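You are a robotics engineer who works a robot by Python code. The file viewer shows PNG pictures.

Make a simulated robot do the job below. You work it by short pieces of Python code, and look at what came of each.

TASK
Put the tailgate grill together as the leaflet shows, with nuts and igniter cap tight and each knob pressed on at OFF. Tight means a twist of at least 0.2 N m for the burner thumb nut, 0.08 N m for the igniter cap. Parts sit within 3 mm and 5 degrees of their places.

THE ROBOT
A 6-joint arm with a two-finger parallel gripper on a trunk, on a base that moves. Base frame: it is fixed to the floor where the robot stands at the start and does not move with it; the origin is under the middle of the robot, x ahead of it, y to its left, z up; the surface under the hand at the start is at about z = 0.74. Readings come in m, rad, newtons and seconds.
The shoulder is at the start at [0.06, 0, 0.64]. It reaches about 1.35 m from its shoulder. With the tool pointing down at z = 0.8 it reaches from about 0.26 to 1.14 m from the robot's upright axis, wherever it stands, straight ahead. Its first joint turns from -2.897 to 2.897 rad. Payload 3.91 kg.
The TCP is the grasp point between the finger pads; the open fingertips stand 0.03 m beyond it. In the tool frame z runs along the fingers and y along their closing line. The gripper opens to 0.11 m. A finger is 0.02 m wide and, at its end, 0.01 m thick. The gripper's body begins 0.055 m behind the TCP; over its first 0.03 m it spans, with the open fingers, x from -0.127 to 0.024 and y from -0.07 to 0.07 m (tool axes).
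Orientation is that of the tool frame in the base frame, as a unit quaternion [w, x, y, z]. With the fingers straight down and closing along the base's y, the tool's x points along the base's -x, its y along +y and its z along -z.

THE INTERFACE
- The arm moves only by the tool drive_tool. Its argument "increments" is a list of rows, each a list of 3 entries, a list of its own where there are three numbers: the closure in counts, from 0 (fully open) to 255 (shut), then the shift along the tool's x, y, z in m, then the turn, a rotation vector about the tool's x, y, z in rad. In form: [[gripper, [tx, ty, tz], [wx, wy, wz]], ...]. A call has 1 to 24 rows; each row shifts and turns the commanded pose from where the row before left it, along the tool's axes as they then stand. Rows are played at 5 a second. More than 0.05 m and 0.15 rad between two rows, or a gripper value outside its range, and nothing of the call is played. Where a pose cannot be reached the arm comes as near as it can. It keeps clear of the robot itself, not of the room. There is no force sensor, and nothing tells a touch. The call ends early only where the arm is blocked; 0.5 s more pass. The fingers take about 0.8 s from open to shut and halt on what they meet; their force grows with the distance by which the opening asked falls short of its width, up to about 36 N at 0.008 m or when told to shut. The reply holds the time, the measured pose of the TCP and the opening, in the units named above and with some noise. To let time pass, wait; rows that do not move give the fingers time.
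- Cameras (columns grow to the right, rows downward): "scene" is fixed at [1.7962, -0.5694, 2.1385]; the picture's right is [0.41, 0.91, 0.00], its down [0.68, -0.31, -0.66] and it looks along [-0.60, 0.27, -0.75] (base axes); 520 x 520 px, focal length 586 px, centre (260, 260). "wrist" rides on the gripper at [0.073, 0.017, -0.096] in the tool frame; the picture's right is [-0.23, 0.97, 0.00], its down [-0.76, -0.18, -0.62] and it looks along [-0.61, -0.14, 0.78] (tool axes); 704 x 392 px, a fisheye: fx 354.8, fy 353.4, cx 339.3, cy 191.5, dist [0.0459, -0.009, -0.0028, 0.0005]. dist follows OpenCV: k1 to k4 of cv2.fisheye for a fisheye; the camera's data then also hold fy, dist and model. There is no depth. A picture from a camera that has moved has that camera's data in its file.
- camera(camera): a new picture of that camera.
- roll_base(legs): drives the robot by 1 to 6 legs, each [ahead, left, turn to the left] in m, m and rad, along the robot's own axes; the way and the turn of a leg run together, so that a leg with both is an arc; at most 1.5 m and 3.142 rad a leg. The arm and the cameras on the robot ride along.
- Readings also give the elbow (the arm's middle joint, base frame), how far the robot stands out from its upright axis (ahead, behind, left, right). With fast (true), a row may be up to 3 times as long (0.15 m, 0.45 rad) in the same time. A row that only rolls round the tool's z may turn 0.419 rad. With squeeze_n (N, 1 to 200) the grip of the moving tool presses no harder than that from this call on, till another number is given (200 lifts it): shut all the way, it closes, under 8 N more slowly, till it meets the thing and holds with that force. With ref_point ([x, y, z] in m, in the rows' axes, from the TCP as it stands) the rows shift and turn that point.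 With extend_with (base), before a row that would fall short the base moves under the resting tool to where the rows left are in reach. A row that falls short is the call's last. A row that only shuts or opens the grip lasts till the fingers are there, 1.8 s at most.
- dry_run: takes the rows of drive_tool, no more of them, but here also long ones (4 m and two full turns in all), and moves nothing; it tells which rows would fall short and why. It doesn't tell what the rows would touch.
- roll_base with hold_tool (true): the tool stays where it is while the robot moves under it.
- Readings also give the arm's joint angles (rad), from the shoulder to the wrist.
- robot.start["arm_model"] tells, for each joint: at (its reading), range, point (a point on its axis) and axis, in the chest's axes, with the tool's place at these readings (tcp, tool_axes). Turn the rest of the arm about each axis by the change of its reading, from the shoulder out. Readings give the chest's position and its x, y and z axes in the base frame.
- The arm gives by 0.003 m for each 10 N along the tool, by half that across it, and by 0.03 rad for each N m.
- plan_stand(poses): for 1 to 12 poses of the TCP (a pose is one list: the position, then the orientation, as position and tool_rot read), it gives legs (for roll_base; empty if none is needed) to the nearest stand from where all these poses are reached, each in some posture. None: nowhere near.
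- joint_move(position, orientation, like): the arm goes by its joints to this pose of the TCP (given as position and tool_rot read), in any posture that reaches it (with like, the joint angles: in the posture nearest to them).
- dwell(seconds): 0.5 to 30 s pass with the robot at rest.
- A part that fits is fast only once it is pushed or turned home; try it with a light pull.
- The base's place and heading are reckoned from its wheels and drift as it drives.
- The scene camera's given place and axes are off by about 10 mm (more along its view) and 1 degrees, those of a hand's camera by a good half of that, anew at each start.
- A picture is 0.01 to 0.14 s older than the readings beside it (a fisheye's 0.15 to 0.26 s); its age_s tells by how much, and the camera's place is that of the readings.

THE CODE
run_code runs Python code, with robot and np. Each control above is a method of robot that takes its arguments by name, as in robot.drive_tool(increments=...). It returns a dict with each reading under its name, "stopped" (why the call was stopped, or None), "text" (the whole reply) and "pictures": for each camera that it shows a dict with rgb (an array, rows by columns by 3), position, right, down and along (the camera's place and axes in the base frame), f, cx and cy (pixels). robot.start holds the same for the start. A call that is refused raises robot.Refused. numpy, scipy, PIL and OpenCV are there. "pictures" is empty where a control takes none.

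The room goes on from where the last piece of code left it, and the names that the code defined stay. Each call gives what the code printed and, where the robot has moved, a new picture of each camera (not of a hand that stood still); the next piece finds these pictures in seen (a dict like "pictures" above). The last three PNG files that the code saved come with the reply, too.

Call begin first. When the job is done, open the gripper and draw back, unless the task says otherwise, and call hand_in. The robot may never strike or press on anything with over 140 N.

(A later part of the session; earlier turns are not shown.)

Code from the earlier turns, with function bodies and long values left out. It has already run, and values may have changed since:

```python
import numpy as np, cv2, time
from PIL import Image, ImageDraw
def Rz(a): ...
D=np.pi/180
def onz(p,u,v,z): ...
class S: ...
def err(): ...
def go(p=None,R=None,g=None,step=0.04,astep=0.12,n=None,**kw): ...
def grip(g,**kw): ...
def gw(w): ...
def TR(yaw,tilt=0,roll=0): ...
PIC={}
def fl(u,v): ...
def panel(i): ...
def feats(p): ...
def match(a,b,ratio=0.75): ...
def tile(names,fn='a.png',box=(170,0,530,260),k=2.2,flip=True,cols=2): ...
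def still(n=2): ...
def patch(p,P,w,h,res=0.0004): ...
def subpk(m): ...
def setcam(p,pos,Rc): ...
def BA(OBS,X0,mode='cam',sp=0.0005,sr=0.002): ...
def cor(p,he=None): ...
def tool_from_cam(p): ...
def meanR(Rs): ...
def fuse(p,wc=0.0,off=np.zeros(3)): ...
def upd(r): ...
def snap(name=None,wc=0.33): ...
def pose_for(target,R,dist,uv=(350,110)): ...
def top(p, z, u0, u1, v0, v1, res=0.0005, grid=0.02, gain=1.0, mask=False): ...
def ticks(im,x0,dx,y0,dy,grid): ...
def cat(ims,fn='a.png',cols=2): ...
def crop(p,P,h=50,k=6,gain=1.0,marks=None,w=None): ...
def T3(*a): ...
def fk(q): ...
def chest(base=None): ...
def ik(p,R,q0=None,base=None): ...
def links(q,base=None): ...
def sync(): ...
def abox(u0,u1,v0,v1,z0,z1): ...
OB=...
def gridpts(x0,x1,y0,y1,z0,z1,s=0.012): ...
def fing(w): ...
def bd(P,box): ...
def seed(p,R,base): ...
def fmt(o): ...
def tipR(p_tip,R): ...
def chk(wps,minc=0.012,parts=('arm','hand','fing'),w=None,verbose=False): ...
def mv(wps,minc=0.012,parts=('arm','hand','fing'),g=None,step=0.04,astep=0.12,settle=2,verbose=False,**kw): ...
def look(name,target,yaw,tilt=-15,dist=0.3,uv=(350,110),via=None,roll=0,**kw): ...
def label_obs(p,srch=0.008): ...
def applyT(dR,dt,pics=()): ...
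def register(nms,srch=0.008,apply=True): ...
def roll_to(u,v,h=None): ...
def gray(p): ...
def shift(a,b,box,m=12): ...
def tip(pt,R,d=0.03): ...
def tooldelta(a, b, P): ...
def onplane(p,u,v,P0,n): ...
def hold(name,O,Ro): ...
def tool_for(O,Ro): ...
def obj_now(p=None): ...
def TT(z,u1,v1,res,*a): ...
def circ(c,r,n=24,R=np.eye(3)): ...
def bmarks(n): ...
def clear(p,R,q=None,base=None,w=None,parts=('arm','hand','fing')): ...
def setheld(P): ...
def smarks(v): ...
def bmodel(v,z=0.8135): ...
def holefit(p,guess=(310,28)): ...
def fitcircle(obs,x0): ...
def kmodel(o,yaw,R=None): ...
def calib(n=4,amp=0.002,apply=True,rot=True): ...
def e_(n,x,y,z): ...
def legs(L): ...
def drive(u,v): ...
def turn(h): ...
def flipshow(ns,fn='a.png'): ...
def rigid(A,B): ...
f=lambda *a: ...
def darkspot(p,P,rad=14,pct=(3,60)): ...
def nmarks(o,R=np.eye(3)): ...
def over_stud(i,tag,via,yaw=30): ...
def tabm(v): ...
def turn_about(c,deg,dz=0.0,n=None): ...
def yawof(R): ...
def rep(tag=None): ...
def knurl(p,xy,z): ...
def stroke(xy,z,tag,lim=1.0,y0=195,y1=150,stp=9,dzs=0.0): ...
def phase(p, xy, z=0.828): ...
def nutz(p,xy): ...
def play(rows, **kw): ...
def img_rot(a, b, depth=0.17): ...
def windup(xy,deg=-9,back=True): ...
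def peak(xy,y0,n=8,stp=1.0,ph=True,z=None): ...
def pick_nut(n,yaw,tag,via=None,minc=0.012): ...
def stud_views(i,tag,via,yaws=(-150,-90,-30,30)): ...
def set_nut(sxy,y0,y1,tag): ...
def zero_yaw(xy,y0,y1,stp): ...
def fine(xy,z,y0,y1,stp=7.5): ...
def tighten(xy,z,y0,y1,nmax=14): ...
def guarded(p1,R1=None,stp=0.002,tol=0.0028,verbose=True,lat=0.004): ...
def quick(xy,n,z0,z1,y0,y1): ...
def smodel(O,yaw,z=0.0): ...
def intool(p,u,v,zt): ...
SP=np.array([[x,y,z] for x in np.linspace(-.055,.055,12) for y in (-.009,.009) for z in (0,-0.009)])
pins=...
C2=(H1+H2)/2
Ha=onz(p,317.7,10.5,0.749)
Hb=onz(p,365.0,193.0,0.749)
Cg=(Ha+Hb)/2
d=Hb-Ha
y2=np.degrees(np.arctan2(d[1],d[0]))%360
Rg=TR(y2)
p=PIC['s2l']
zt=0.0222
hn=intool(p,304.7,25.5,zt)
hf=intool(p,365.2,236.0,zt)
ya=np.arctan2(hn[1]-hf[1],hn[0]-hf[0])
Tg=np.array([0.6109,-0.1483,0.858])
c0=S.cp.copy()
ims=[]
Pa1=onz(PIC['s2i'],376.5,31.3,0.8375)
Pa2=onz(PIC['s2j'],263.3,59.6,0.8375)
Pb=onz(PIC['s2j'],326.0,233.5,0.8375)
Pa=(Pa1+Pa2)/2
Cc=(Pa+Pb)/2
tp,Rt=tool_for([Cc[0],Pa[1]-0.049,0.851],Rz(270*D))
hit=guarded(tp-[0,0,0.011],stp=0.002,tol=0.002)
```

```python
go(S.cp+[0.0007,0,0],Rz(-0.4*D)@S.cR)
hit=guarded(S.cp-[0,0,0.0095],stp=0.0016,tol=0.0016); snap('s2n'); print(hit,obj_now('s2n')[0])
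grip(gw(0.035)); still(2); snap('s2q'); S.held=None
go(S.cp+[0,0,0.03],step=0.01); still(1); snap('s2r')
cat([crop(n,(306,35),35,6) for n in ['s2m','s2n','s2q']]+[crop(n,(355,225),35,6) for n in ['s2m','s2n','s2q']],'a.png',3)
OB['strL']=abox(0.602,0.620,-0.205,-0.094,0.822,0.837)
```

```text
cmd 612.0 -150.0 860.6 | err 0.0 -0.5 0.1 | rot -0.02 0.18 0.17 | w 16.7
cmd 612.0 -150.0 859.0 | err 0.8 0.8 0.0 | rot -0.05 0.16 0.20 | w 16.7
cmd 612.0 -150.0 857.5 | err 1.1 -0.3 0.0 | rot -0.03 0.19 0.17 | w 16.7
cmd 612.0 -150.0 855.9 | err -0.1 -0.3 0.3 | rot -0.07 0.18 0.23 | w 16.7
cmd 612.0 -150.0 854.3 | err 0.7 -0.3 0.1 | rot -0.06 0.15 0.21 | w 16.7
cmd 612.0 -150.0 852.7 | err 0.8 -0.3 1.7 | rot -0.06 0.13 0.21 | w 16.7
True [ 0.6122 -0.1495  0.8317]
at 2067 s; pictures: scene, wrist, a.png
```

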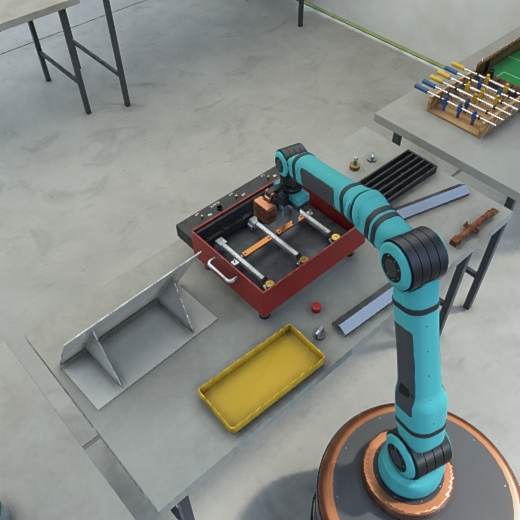

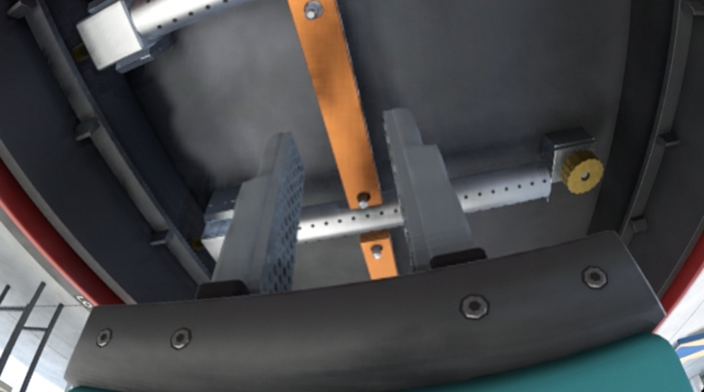

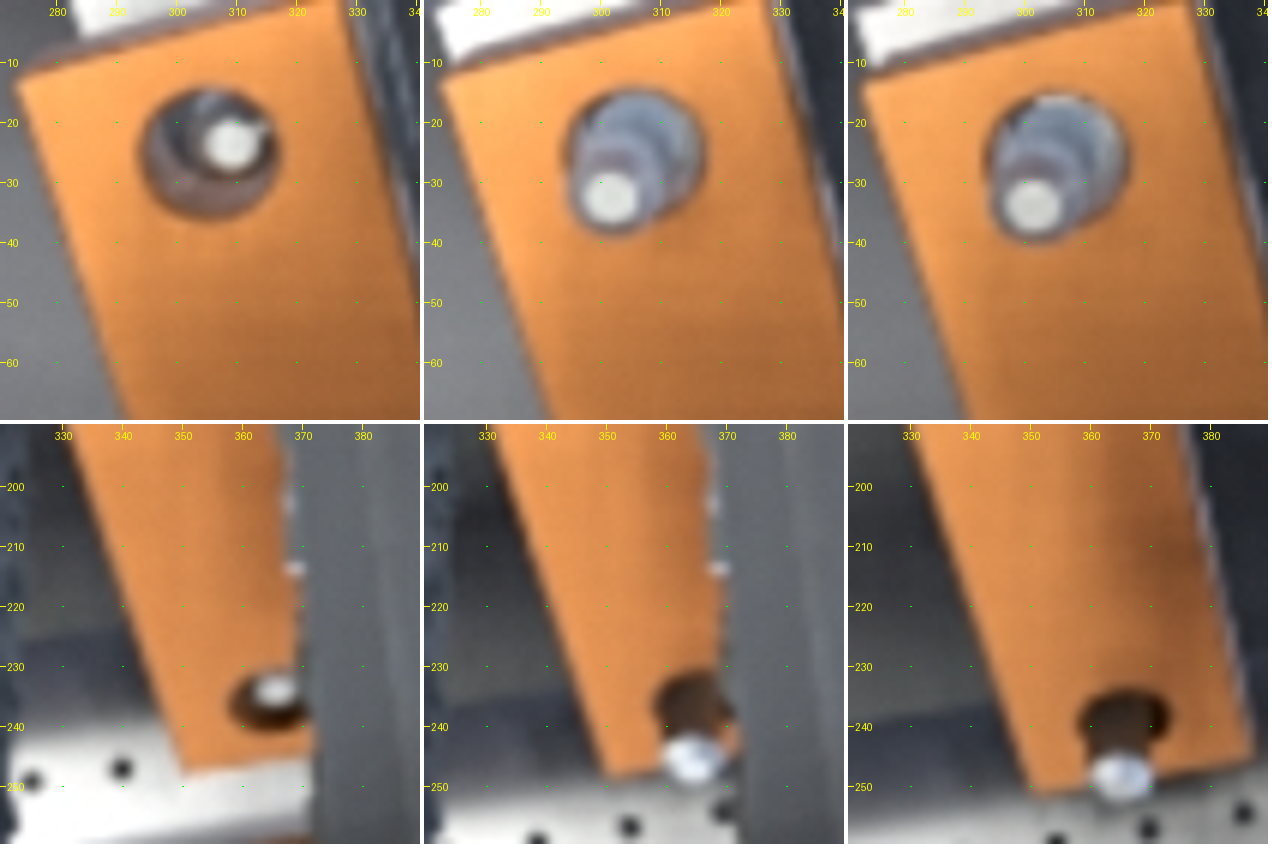

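```python
mv([([S.cp[0],S.cp[1],0.97],S.cR)],g=0,minc=0.005)
look('U0',[0.611,-0.22,0.828],180,20,0.24,(350,110),via=[([0.66,-0.2,0.98],TR(225))],verbose=True)
look('U1',[0.495,-0.22,0.85],180,10,0.20,(350,110),verbose=True)
look('U2',[0.495,-0.22,0.85],180,-20,0.20,(350,110),verbose=True)
cat([Image.fromarray(PIC[n]['rgb']).resize((1408,784),Image.BICUBIC) for n in ['U0','U1']],'a.png',1)
cat([Image.fromarray(PIC[n]['rgb']).resize((1408,784),Image.BICUBIC) for n in ['U2']],'b.png',1)
```

```text
clear: arm 122(wallB) hand 68(wallB) fing 75(wallF)
clear: arm 127(wallF) hand 73(wallB) fing 18(wallF)
clear: arm 94(tent1) hand 75(stem1) fing 4(wallF)
Traceback (most recent call last):
  File "code130", line 5, in <module>
    look('U2',[0.495,-0.22,0.85],180,-20,0.20,(350,110),verbose=True)
    ~~~~^^^^^^^^^^^^^^^^^^^^^^^^^^^^^^^^^^^^^^^^^^^^^^^^^^^^^^^^^^^^^
  File "code32", line 24, in look
    mv((via or [])+[(tp,R)],**kw); return snap(name)
    ~~^^^^^^^^^^^^^^^^^^^^^^^^^^^
  File "code32", line 18, in mv
    chk(wps,minc,parts,None if g is None else max(S.w,0.11*(1-g/255)),verbose)
    ~~~^^^^^^^^^^^^^^^^^^^^^^^^^^^^^^^^^^^^^^^^^^^^^^^^^^^^^^^^^^^^^^^^^^^^^^^
  File "code32", line 15, in chk
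    if v[0]<minc: raise RuntimeError('clearance %s %s'%(k,v))
                  ^^^^^^^^^^^^^^^^^^^^^^^^^^^^^^^^^^^^^^^^^^^
RuntimeError: clearance fing (np.float64(0.003926430692377247), 'wallF', array([ 0.4905, -0.2183,  0.9359]))
at 2076 s; pictures: scene, wrist
```

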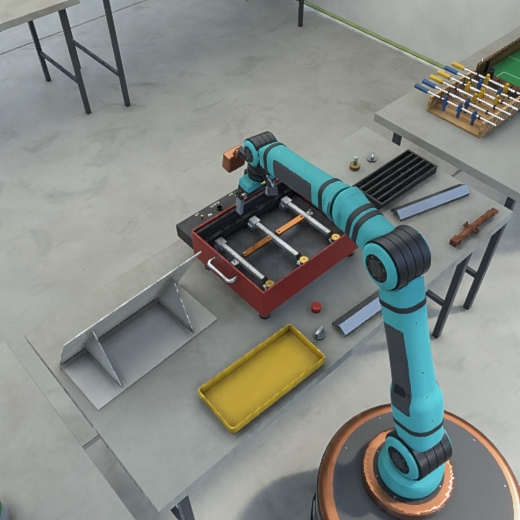

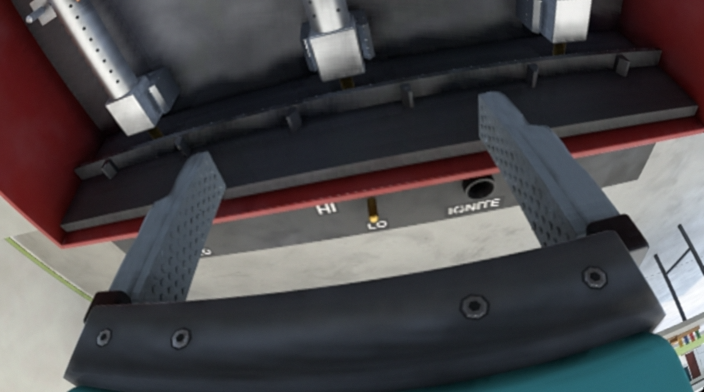

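```python
look('U2',[0.495,-0.22,0.85],180,-20,0.23,(350,110),via=[(S.cp+[0,0,0.02],S.cR)],verbose=True)
look('U3',[0.785,-0.22,0.85],180,-25,0.23,(350,90),via=[([0.6,-0.22,0.99],TR(180,-15))],verbose=True)
cat([Image.fromarray(PIC[n]['rgb']).resize((1408,784),Image.BICUBIC) for n in ['U0','U1']],'a.png',1)
cat([Image.fromarray(PIC[n]['rgb']).resize((1408,784),Image.BICUBIC) for n in ['U2','U3']],'b.png',1)
```

```text
clear: arm 95(tent1) hand 101(stem1) fing 29(wallF)
clear: arm 111(tent1) hand 87(wallF) fing 42(wallF)
at 2080 s; pictures: scene, wrist, a.png, b.png
```

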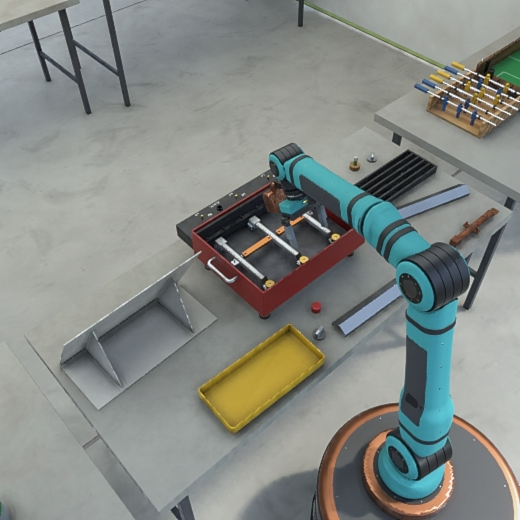

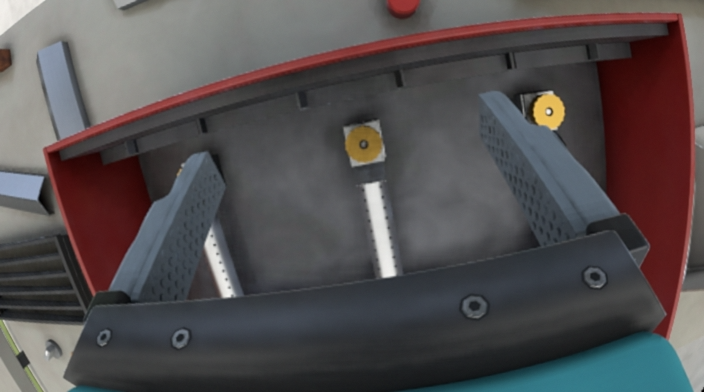

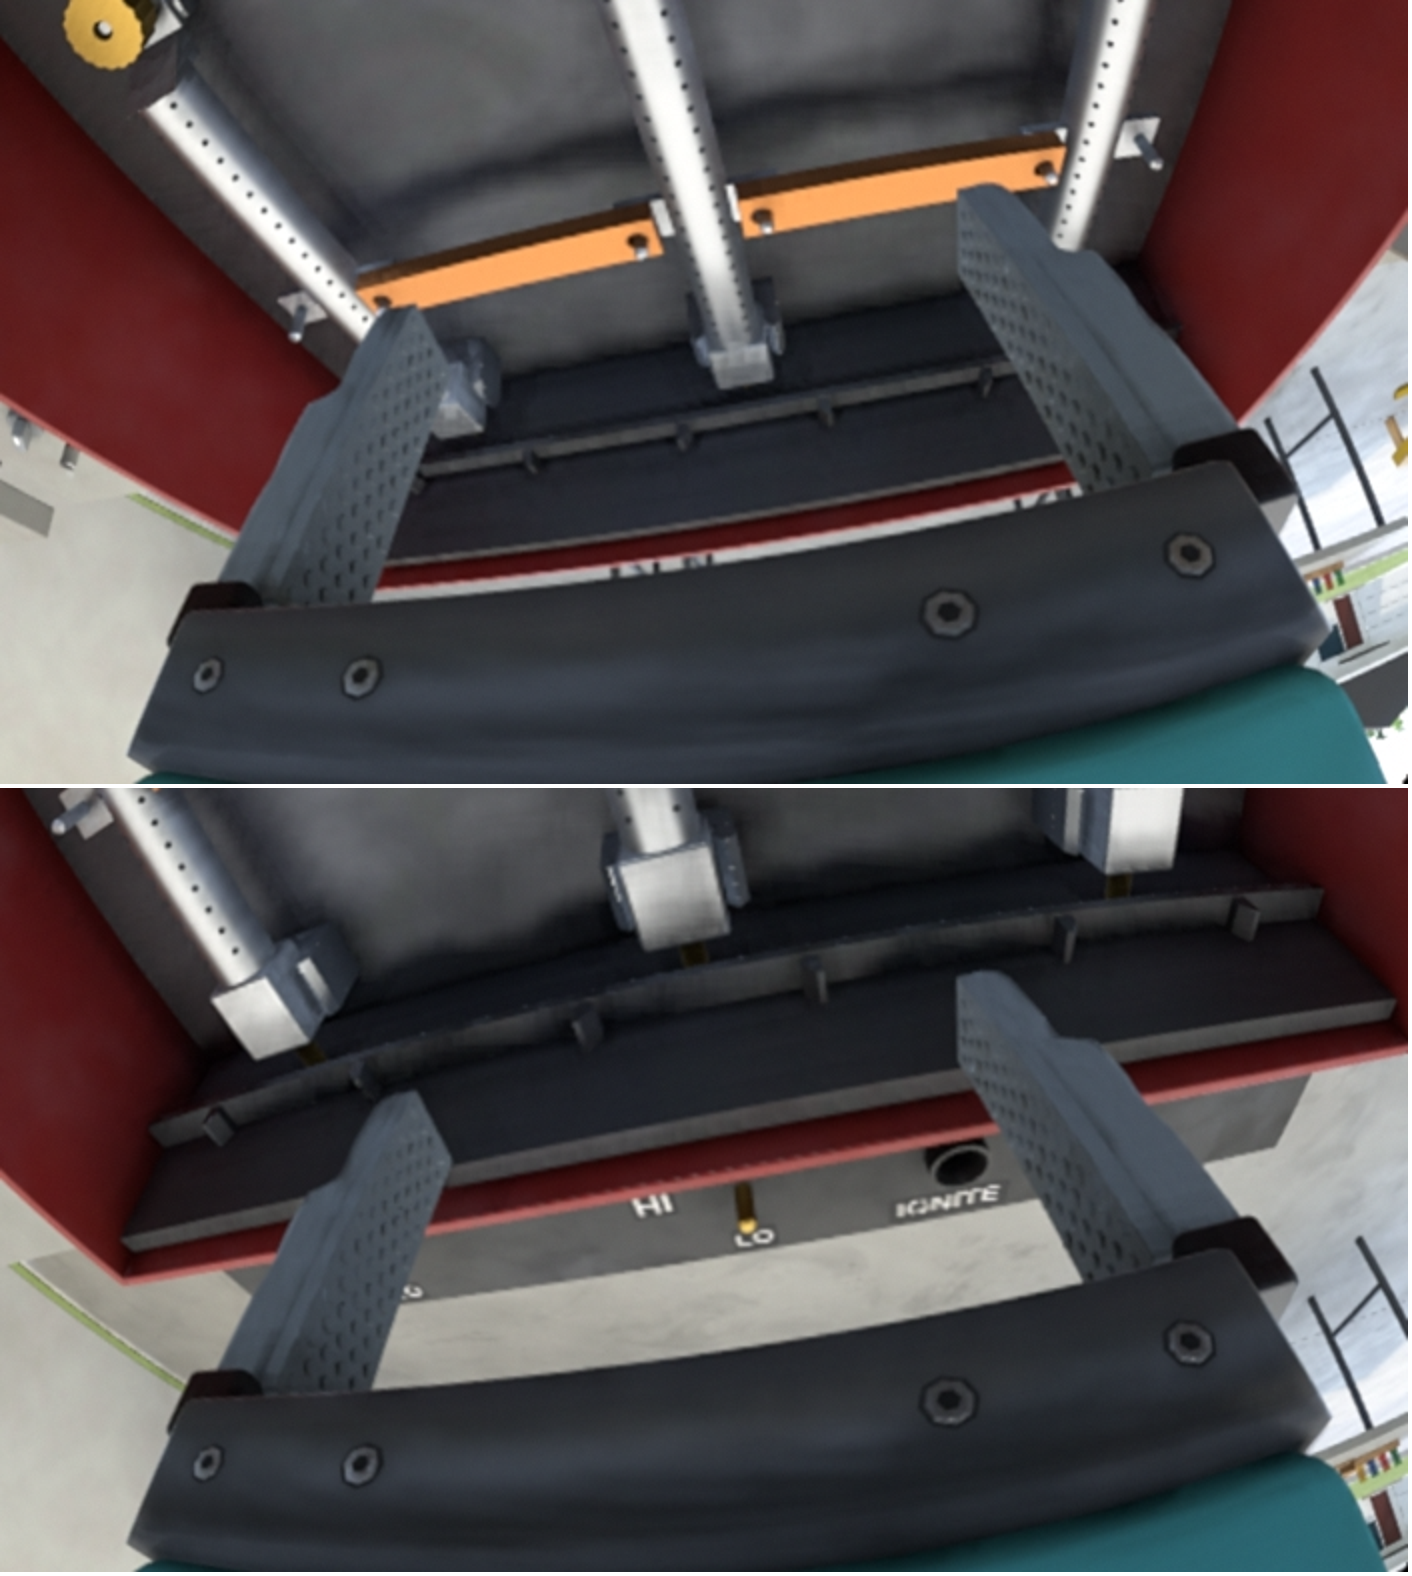

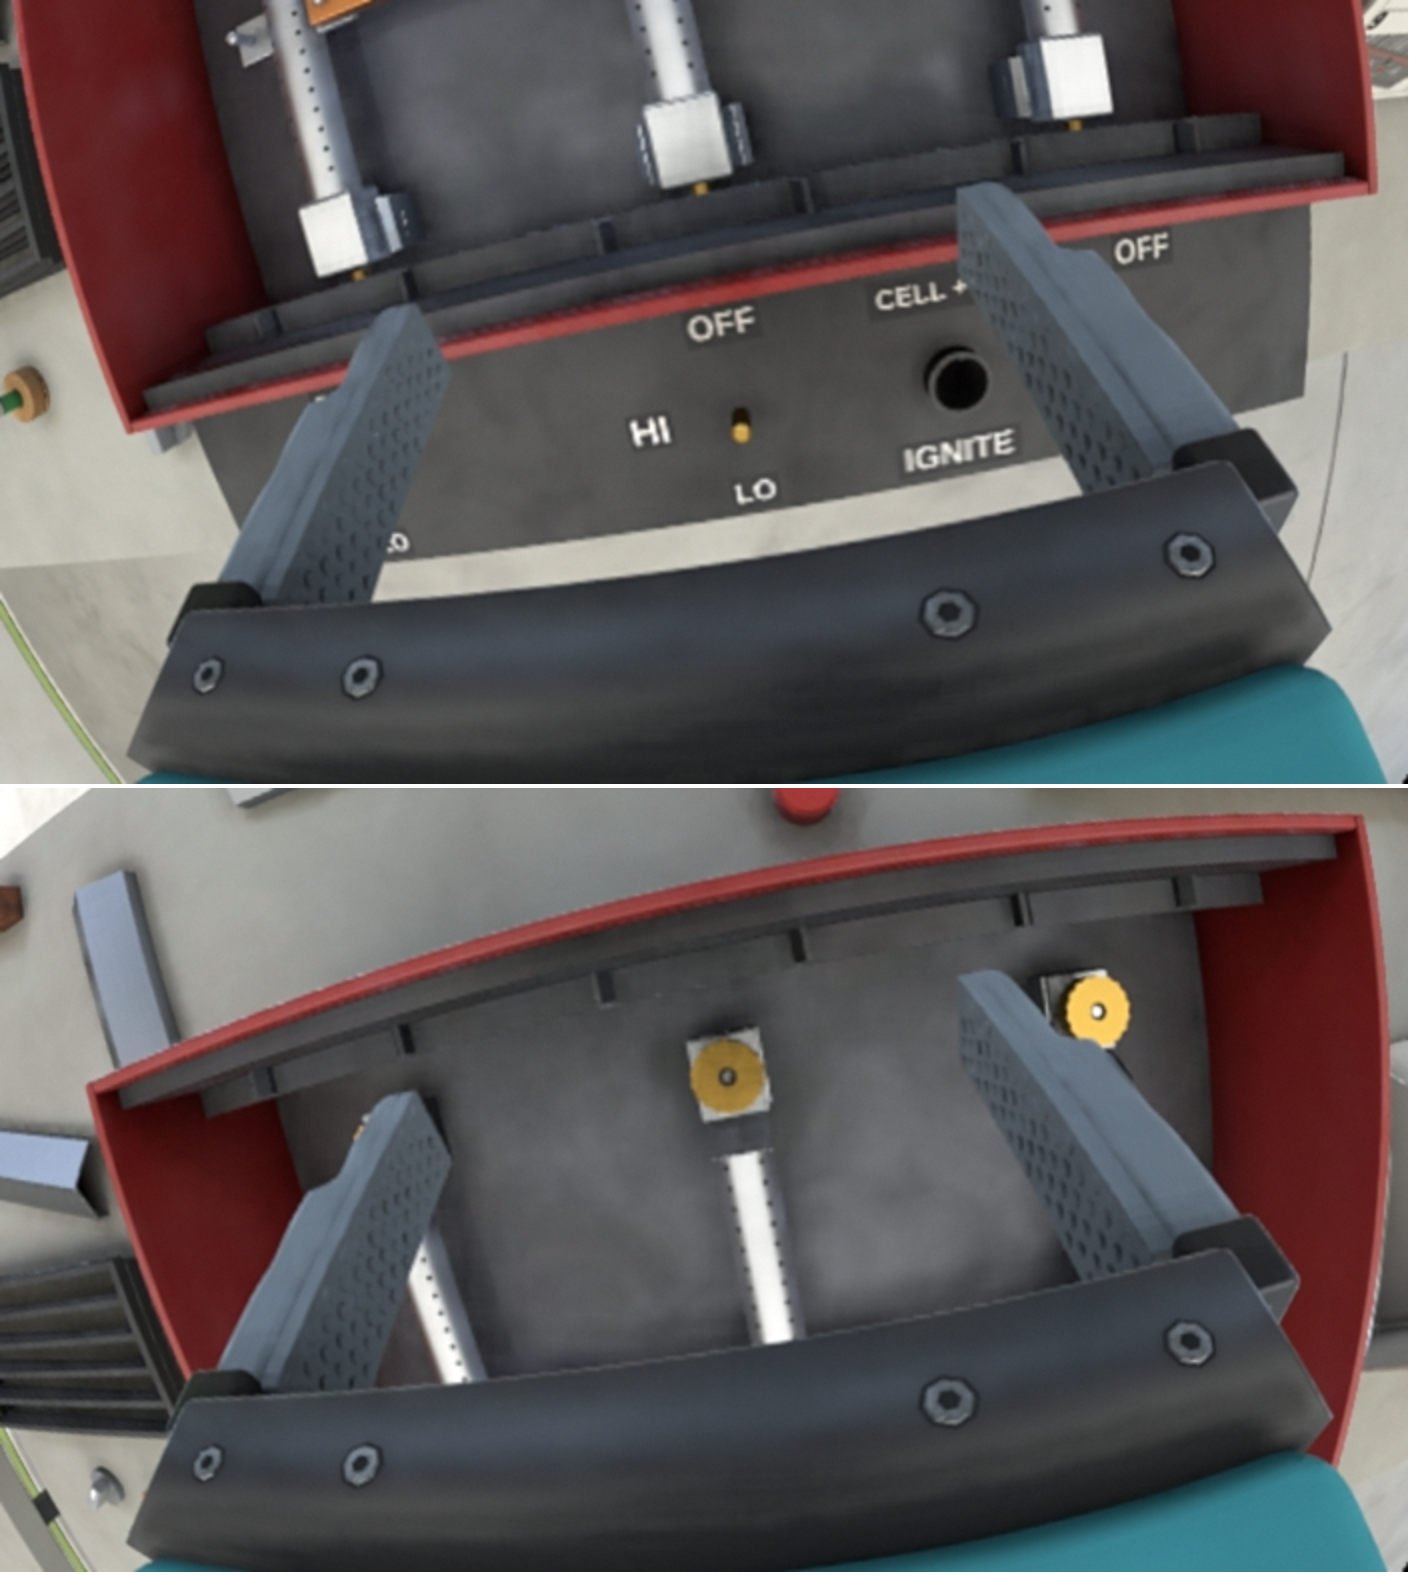

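```python
def h2(x): return (x+0.5)/2-0.5
T3('U1',h2(1393),h2(998-788),'U2',h2(1343),h2(155)); T3('U1',h2(123),h2(1241-788),'U2',h2(143),h2(396))
T3('U1',h2(1322),h2(889-788),'U2',h2(1261),h2(115)); T3('U1',h2(152),h2(1127-788),'U2',h2(205),h2(328))
cat([top(n,0.845,0.47,0.52,-0.44,0.0,0.00025,gain=1.8) for n in ['U1','U2']]+[top(n,0.845,0.76,0.81,-0.44,0.0,0.00025,gain=1.8) for n in ['U3','s2j','s2r','s1i']],'a.png',1)
```

```text
[ 491.1 -431.2  887.6] [0.8, 0.7]
[488.7  -6.  887.1] [0.5, 0.5]
[ 502.8 -431.7  843.8] [0.6, 0.5]
[502.6 -10.4 844.6] [1.1, 1.0]
at 2080 s; pictures: a.png
```

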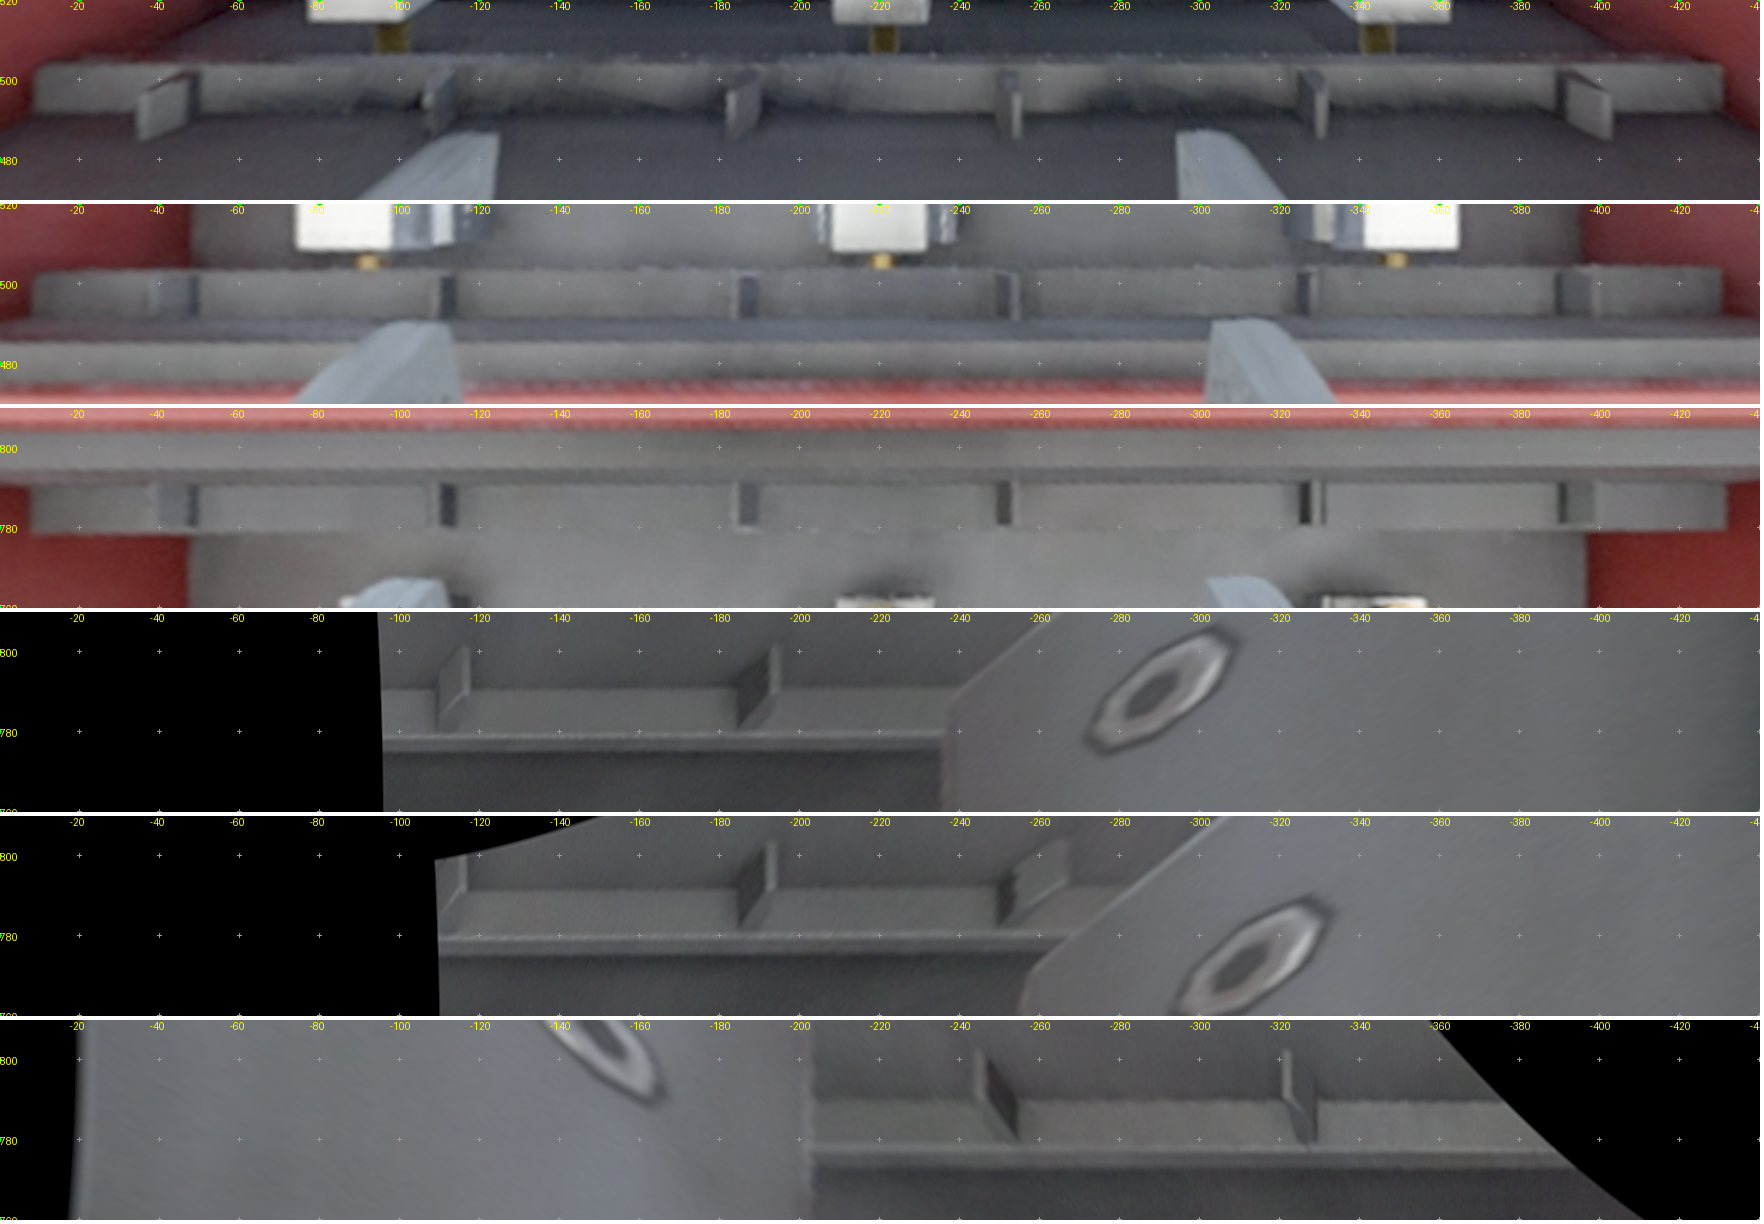

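```python
mv([([0.80,-0.18,1.02],TR(180,-10))])
look('V0',[0.975,-0.14,0.755],180,-15,0.30,(350,90),verbose=True)
look('V1',[0.975,-0.28,0.755],100,10,0.20,(350,90),verbose=True,via=[([0.95,-0.2,0.98],TR(140,-5))])
look('V2',[0.975,0.0,0.755],260,10,0.20,(350,90),verbose=True,via=[([0.95,-0.14,0.98],TR(140,-5)),([0.95,-0.08,0.98],TR(220,-5))])
cat([Image.fromarray(PIC[n]['rgb']).resize((1056,588),Image.BICUBIC) for n in ['V0','V1','V2']],'a.png',1)
```

```text
clear: arm 166(wallB) hand 62(wallB) fing 78(wallB)
clear: arm 152(wallB) hand 70(wallB) fing 47(tent1)
clear: arm 151(wallB) hand 89(wallB) fing 46(tent1)
at 2095 s; pictures: scene, wrist, a.png
```

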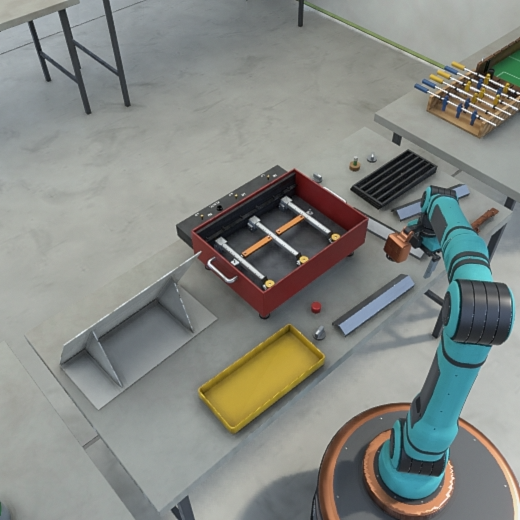

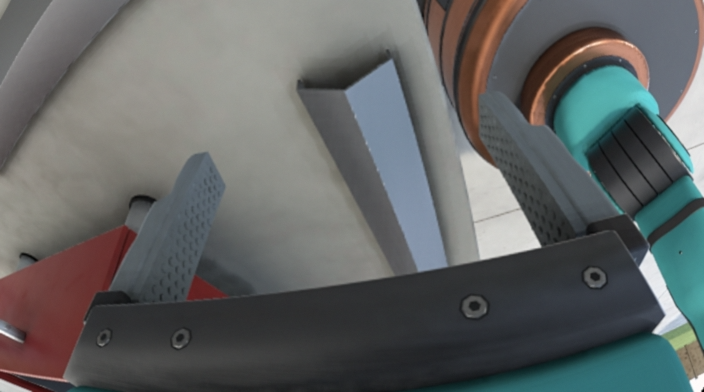

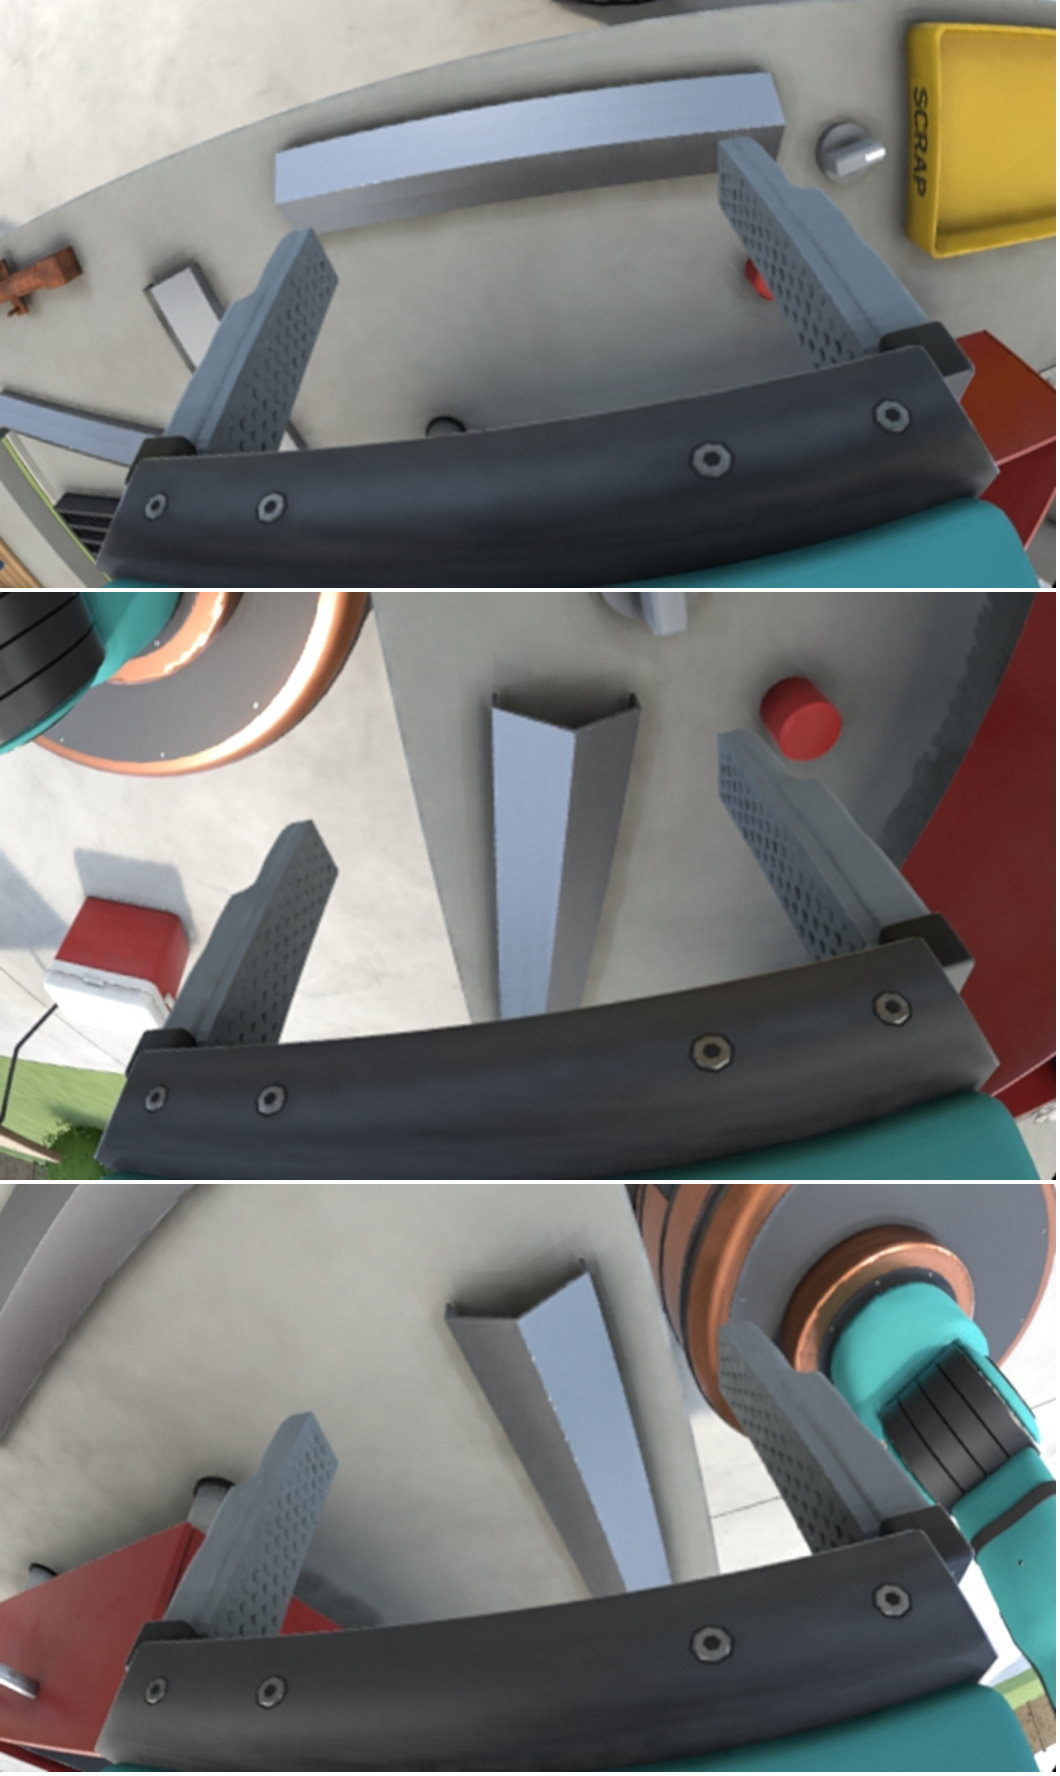

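```python
cat([crop('V1',(377,80),30,7,gain=1.4,w=60),crop('V2',(347,72),30,7,gain=1.4,w=60),crop('V0',(510,75),40,7,gain=1.4,w=60),crop('V0',(200,130),40,7,gain=1.4,w=60)],'a.png',2)
```

```text
at 2095 s; pictures: a.png
```

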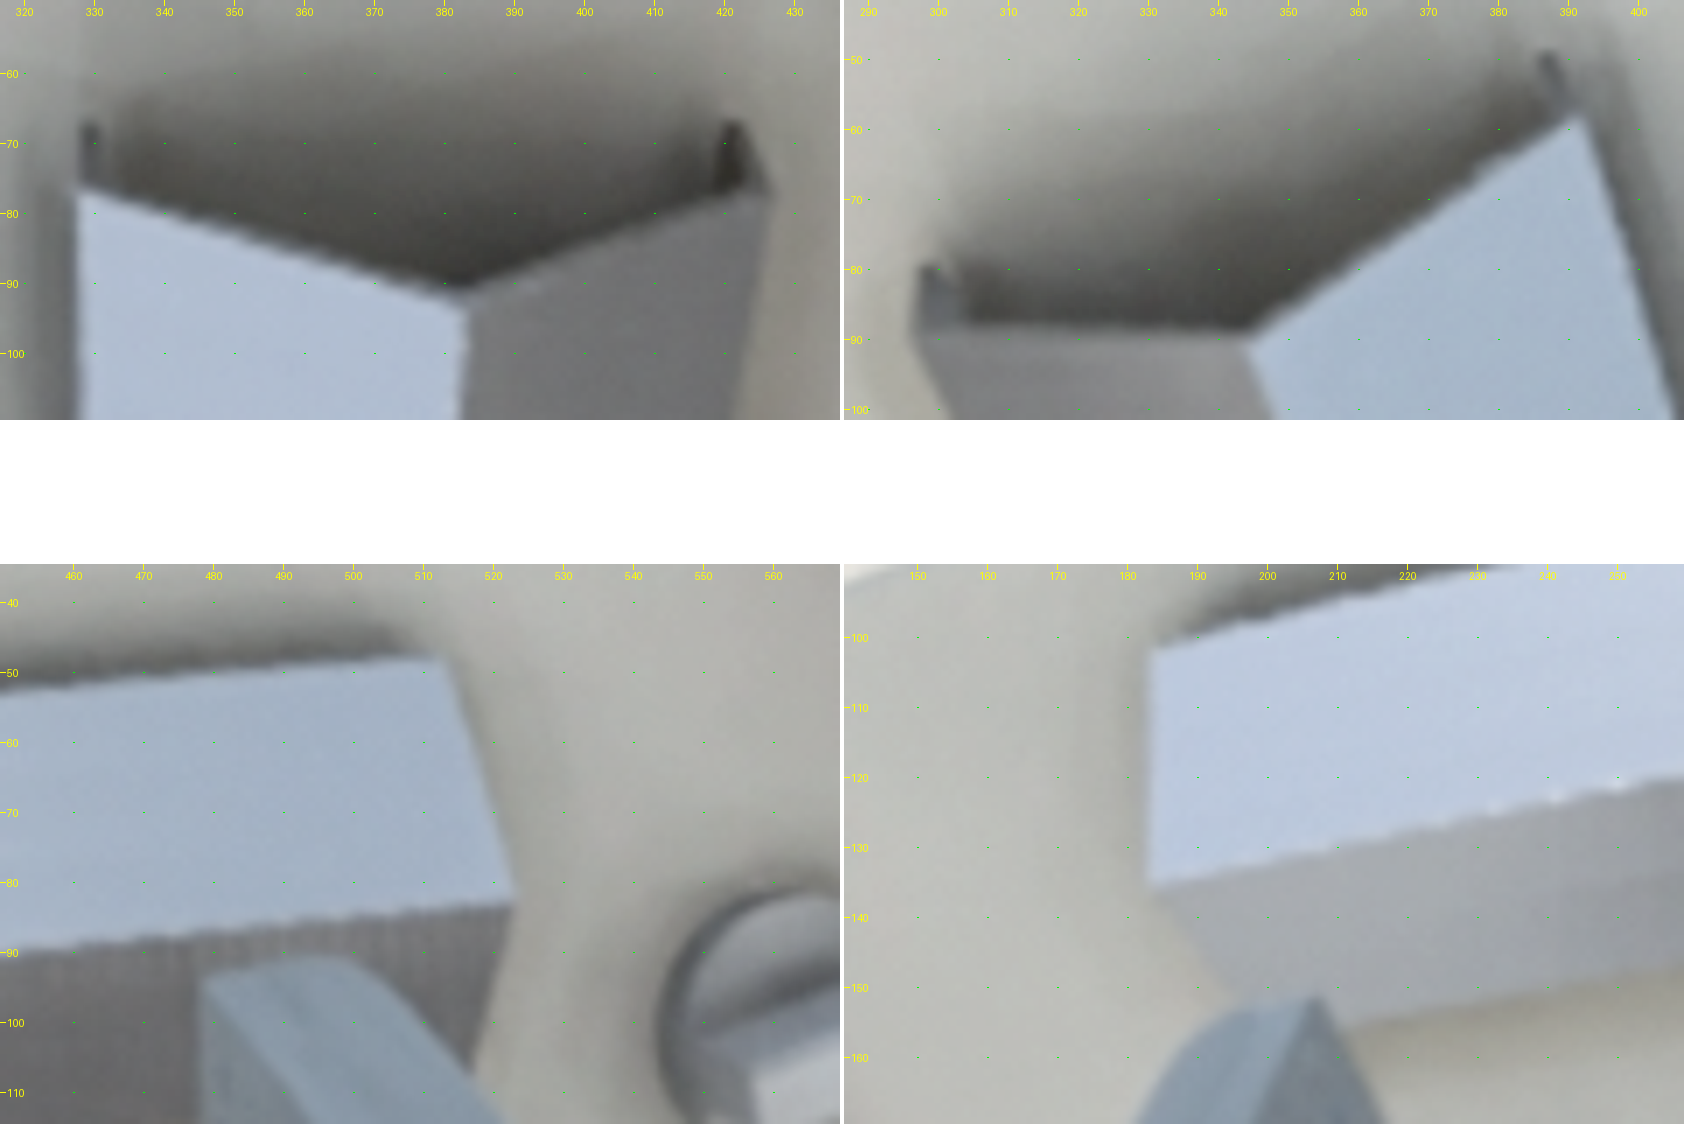

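```python
r1=T3('V1',383.3,93.5,'V0',523.2,82.7); e1=T3('V1',327.5,76.5,'V0',513.2,47.7)
r2=T3('V2',343.8,90.0,'V0',182.8,135.4); e2=T3('V2',392,58,'V0',183.2,101.8)
print(np.linalg.norm(r1-r2),np.linalg.norm(e1-e2))
f=[onz(PIC['V1'],327.8,67,0.7405),onz(PIC['V1'],423,66.6,0.7405),onz(PIC['V2'],297.3,79.4,0.7405),onz(PIC['V2'],388.3,48.6,0.7405)]
print(np.round(np.array(f)*1000,1), np.linalg.norm(f[0]-f[1]),np.linalg.norm(f[2]-f[3]),np.linalg.norm(f[0]-f[3]),np.linalg.norm(f[1]-f[2]))
ze=(e1[2]+e2[2])/2
g_=[onz(PIC['V1'],327.5,76.5,ze),onz(PIC['V1'],426.7,76.5,ze),onz(PIC['V2'],296,89,ze),onz(PIC['V2'],392,58,ze)]
print(np.round(np.array(g_)*1000,1), np.linalg.norm(g_[0]-g_[1]),np.linalg.norm(g_[2]-g_[3]))
```

```text
[ 959.  -284.2  769.1] [0.0, 0.0]
[ 987.4 -286.   751.5] [0.3, 0.2]
[974.8  11.3 769.4] [1.0, 0.6]
[1002.8    9.5  752.3] [1.2, 0.7]
0.29596838314993884 0.2959257302286338
[[ 987.2 -285.9  740.5]
 [ 931.5 -283.3  740.5]
 [ 947.8   12.4  740.5]
 [1003.2    9.5  740.5]] 0.055801850057238624 0.05544860766625529 0.2958850349657352 0.2961588693873308
[[ 987.5 -286.3  751.9]
 [ 931.9 -283.3  751.9]
 [ 947.9   12.9  751.9]
 [1003.4    9.3  751.9]] 0.05570249237854252 0.05563545457567908
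at 2095 s; pictures: none, as the robot has not moved
```

```python
def tmodel(O,yaw):
    Q=Rz(yaw*D); L=0.148; Wd=0.0279; out=[]
    def seg(a,b,n=30): return np.linspace(a,b,n)
    out.append(np.concatenate([seg([-L,-Wd,0.0113],[L,-Wd,0.0113]),seg([L,-Wd,0.0113],[L,0,0.0287],5),seg([L,0,0.0287],[L,Wd,0.0113],5),seg([L,Wd,0.0113],[-L,Wd,0.0113]),seg([-L,Wd,0.0113],[-L,0,0.0287],5),seg([-L,0,0.0287],[-L,-Wd,0.0113],5)]))
    out.append(seg([-L,0,0.0287],[L,0,0.0287]))
    return [np.asarray(O)+x@Q.T for x in out]
TP=np.array([[x,y,z] for x in np.linspace(-.148,.148,25) for y,z in ((-.028,0),(.028,0),(-.028,.011),(.028,.011),(0,.029))])
Ot=np.r_[(np.mean(g_,0)[:2]+(r1+r2)[:2]/2)/2,0.7405]; yt=np.degrees(np.arctan2(*(r2-r1)[[1,0]])); print(Ot,yt)
del OB['tent1']
Rg=TR(yt)
mv([([0.96,-0.1,0.93],TR(200)),([Ot[0],Ot[1],0.92],TR(130)),([Ot[0],Ot[1],0.90],Rg)],g=gw(0.075),verbose=True)
mv([([Ot[0],Ot[1],0.815],Rg)],verbose=True)
calib(4); p=snap('t1a')
cat([crop(p,(350,140),140,3,marks=tmodel(Ot,yt),w=160)],'a.png',1)
```

```text
[ 0.9673 -0.1366  0.7405] 86.95817614430295
clear: arm 151(wallB) hand 70(wallB) fing 63(tent2)
clear: arm 125(wallB) hand 94(wallB) fing 45(table)
calib mm [0.64 1.   1.05] deg [ 0.08 -0.15 -0.08]
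at 2107 s; pictures: scene, wrist, a.png
```

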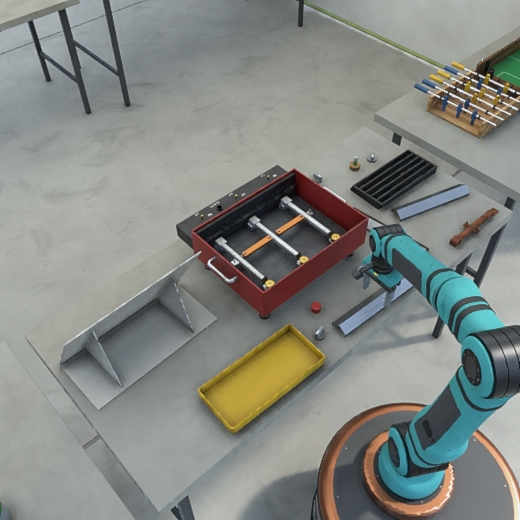

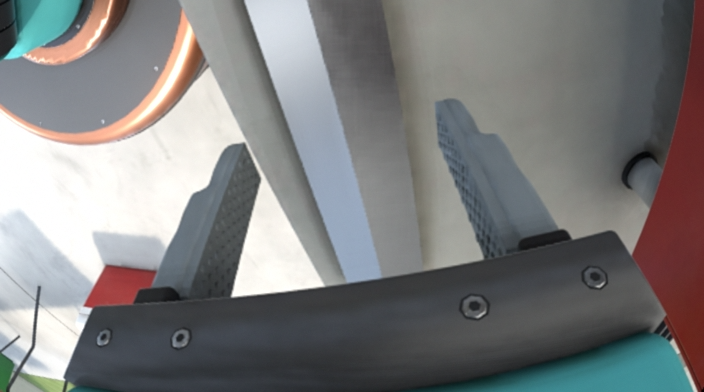

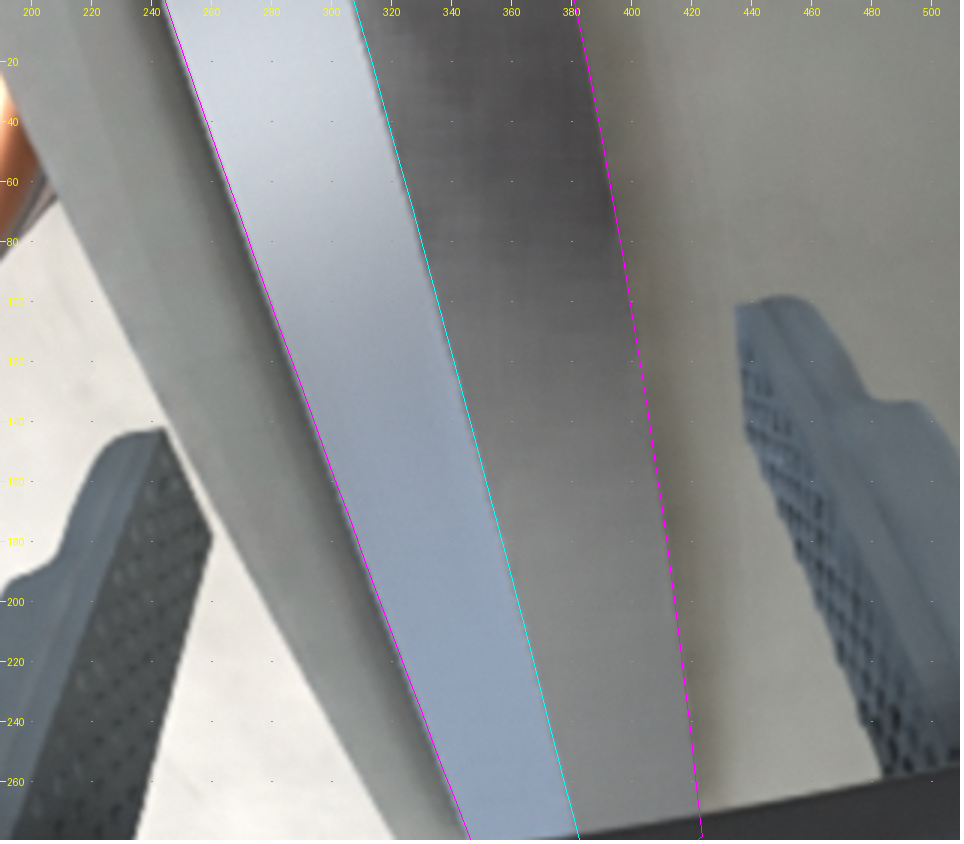

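```python
def pick_tent(Ot,yt,tag):
    Rg=TR(yt)
    go([Ot[0],Ot[1],0.779],Rg,step=0.012); still(1); calib(4)
    hit=guarded([Ot[0],Ot[1],0.7712],stp=0.004); print(hit)
    snap(tag+'o'); grip(255,squeeze_n=30); still(3); print(S.w)
    p=snap(tag+'c'); print(S.mp-S.cp)
    S.ho=np.array([0,0,S.cp[2]-0.7405]); S.hR=TR(0).T.copy(); setheld(TP)
    go(S.cp+[0,0,0.02],step=0.008); still(2); p=snap(tag+'l'); print(S.w)
    O,Ro=obj_now(tag+'l')
    cat([crop(tag+'o',(350,140),140,3,marks=tmodel(Ot,yt),w=130),crop(tag+'l',(350,140),140,3,marks=[O+x@Ro.T for x in tmodel(np.zeros(3),0)],w=130)],'a.png',2)
pick_tent(Ot,yt,'t1')
```

```text
calib mm [-0.23  0.15 -0.22] deg [ 0.12 -0.16 -0.11]
cmd 967.3 -136.6 775.0 | err 0.4 -0.6 0.0 | rot 0.14 -0.16 -0.13 | w 75.2
cmd 967.3 -136.7 771.2 | err 0.7 -0.6 -0.5 | rot 0.13 -0.19 -0.12 | w 75.2
False
0.0557
[ 0.0008 -0.0003 -0.0004]
0.0557
at 2118 s; pictures: scene, wrist, a.png
```

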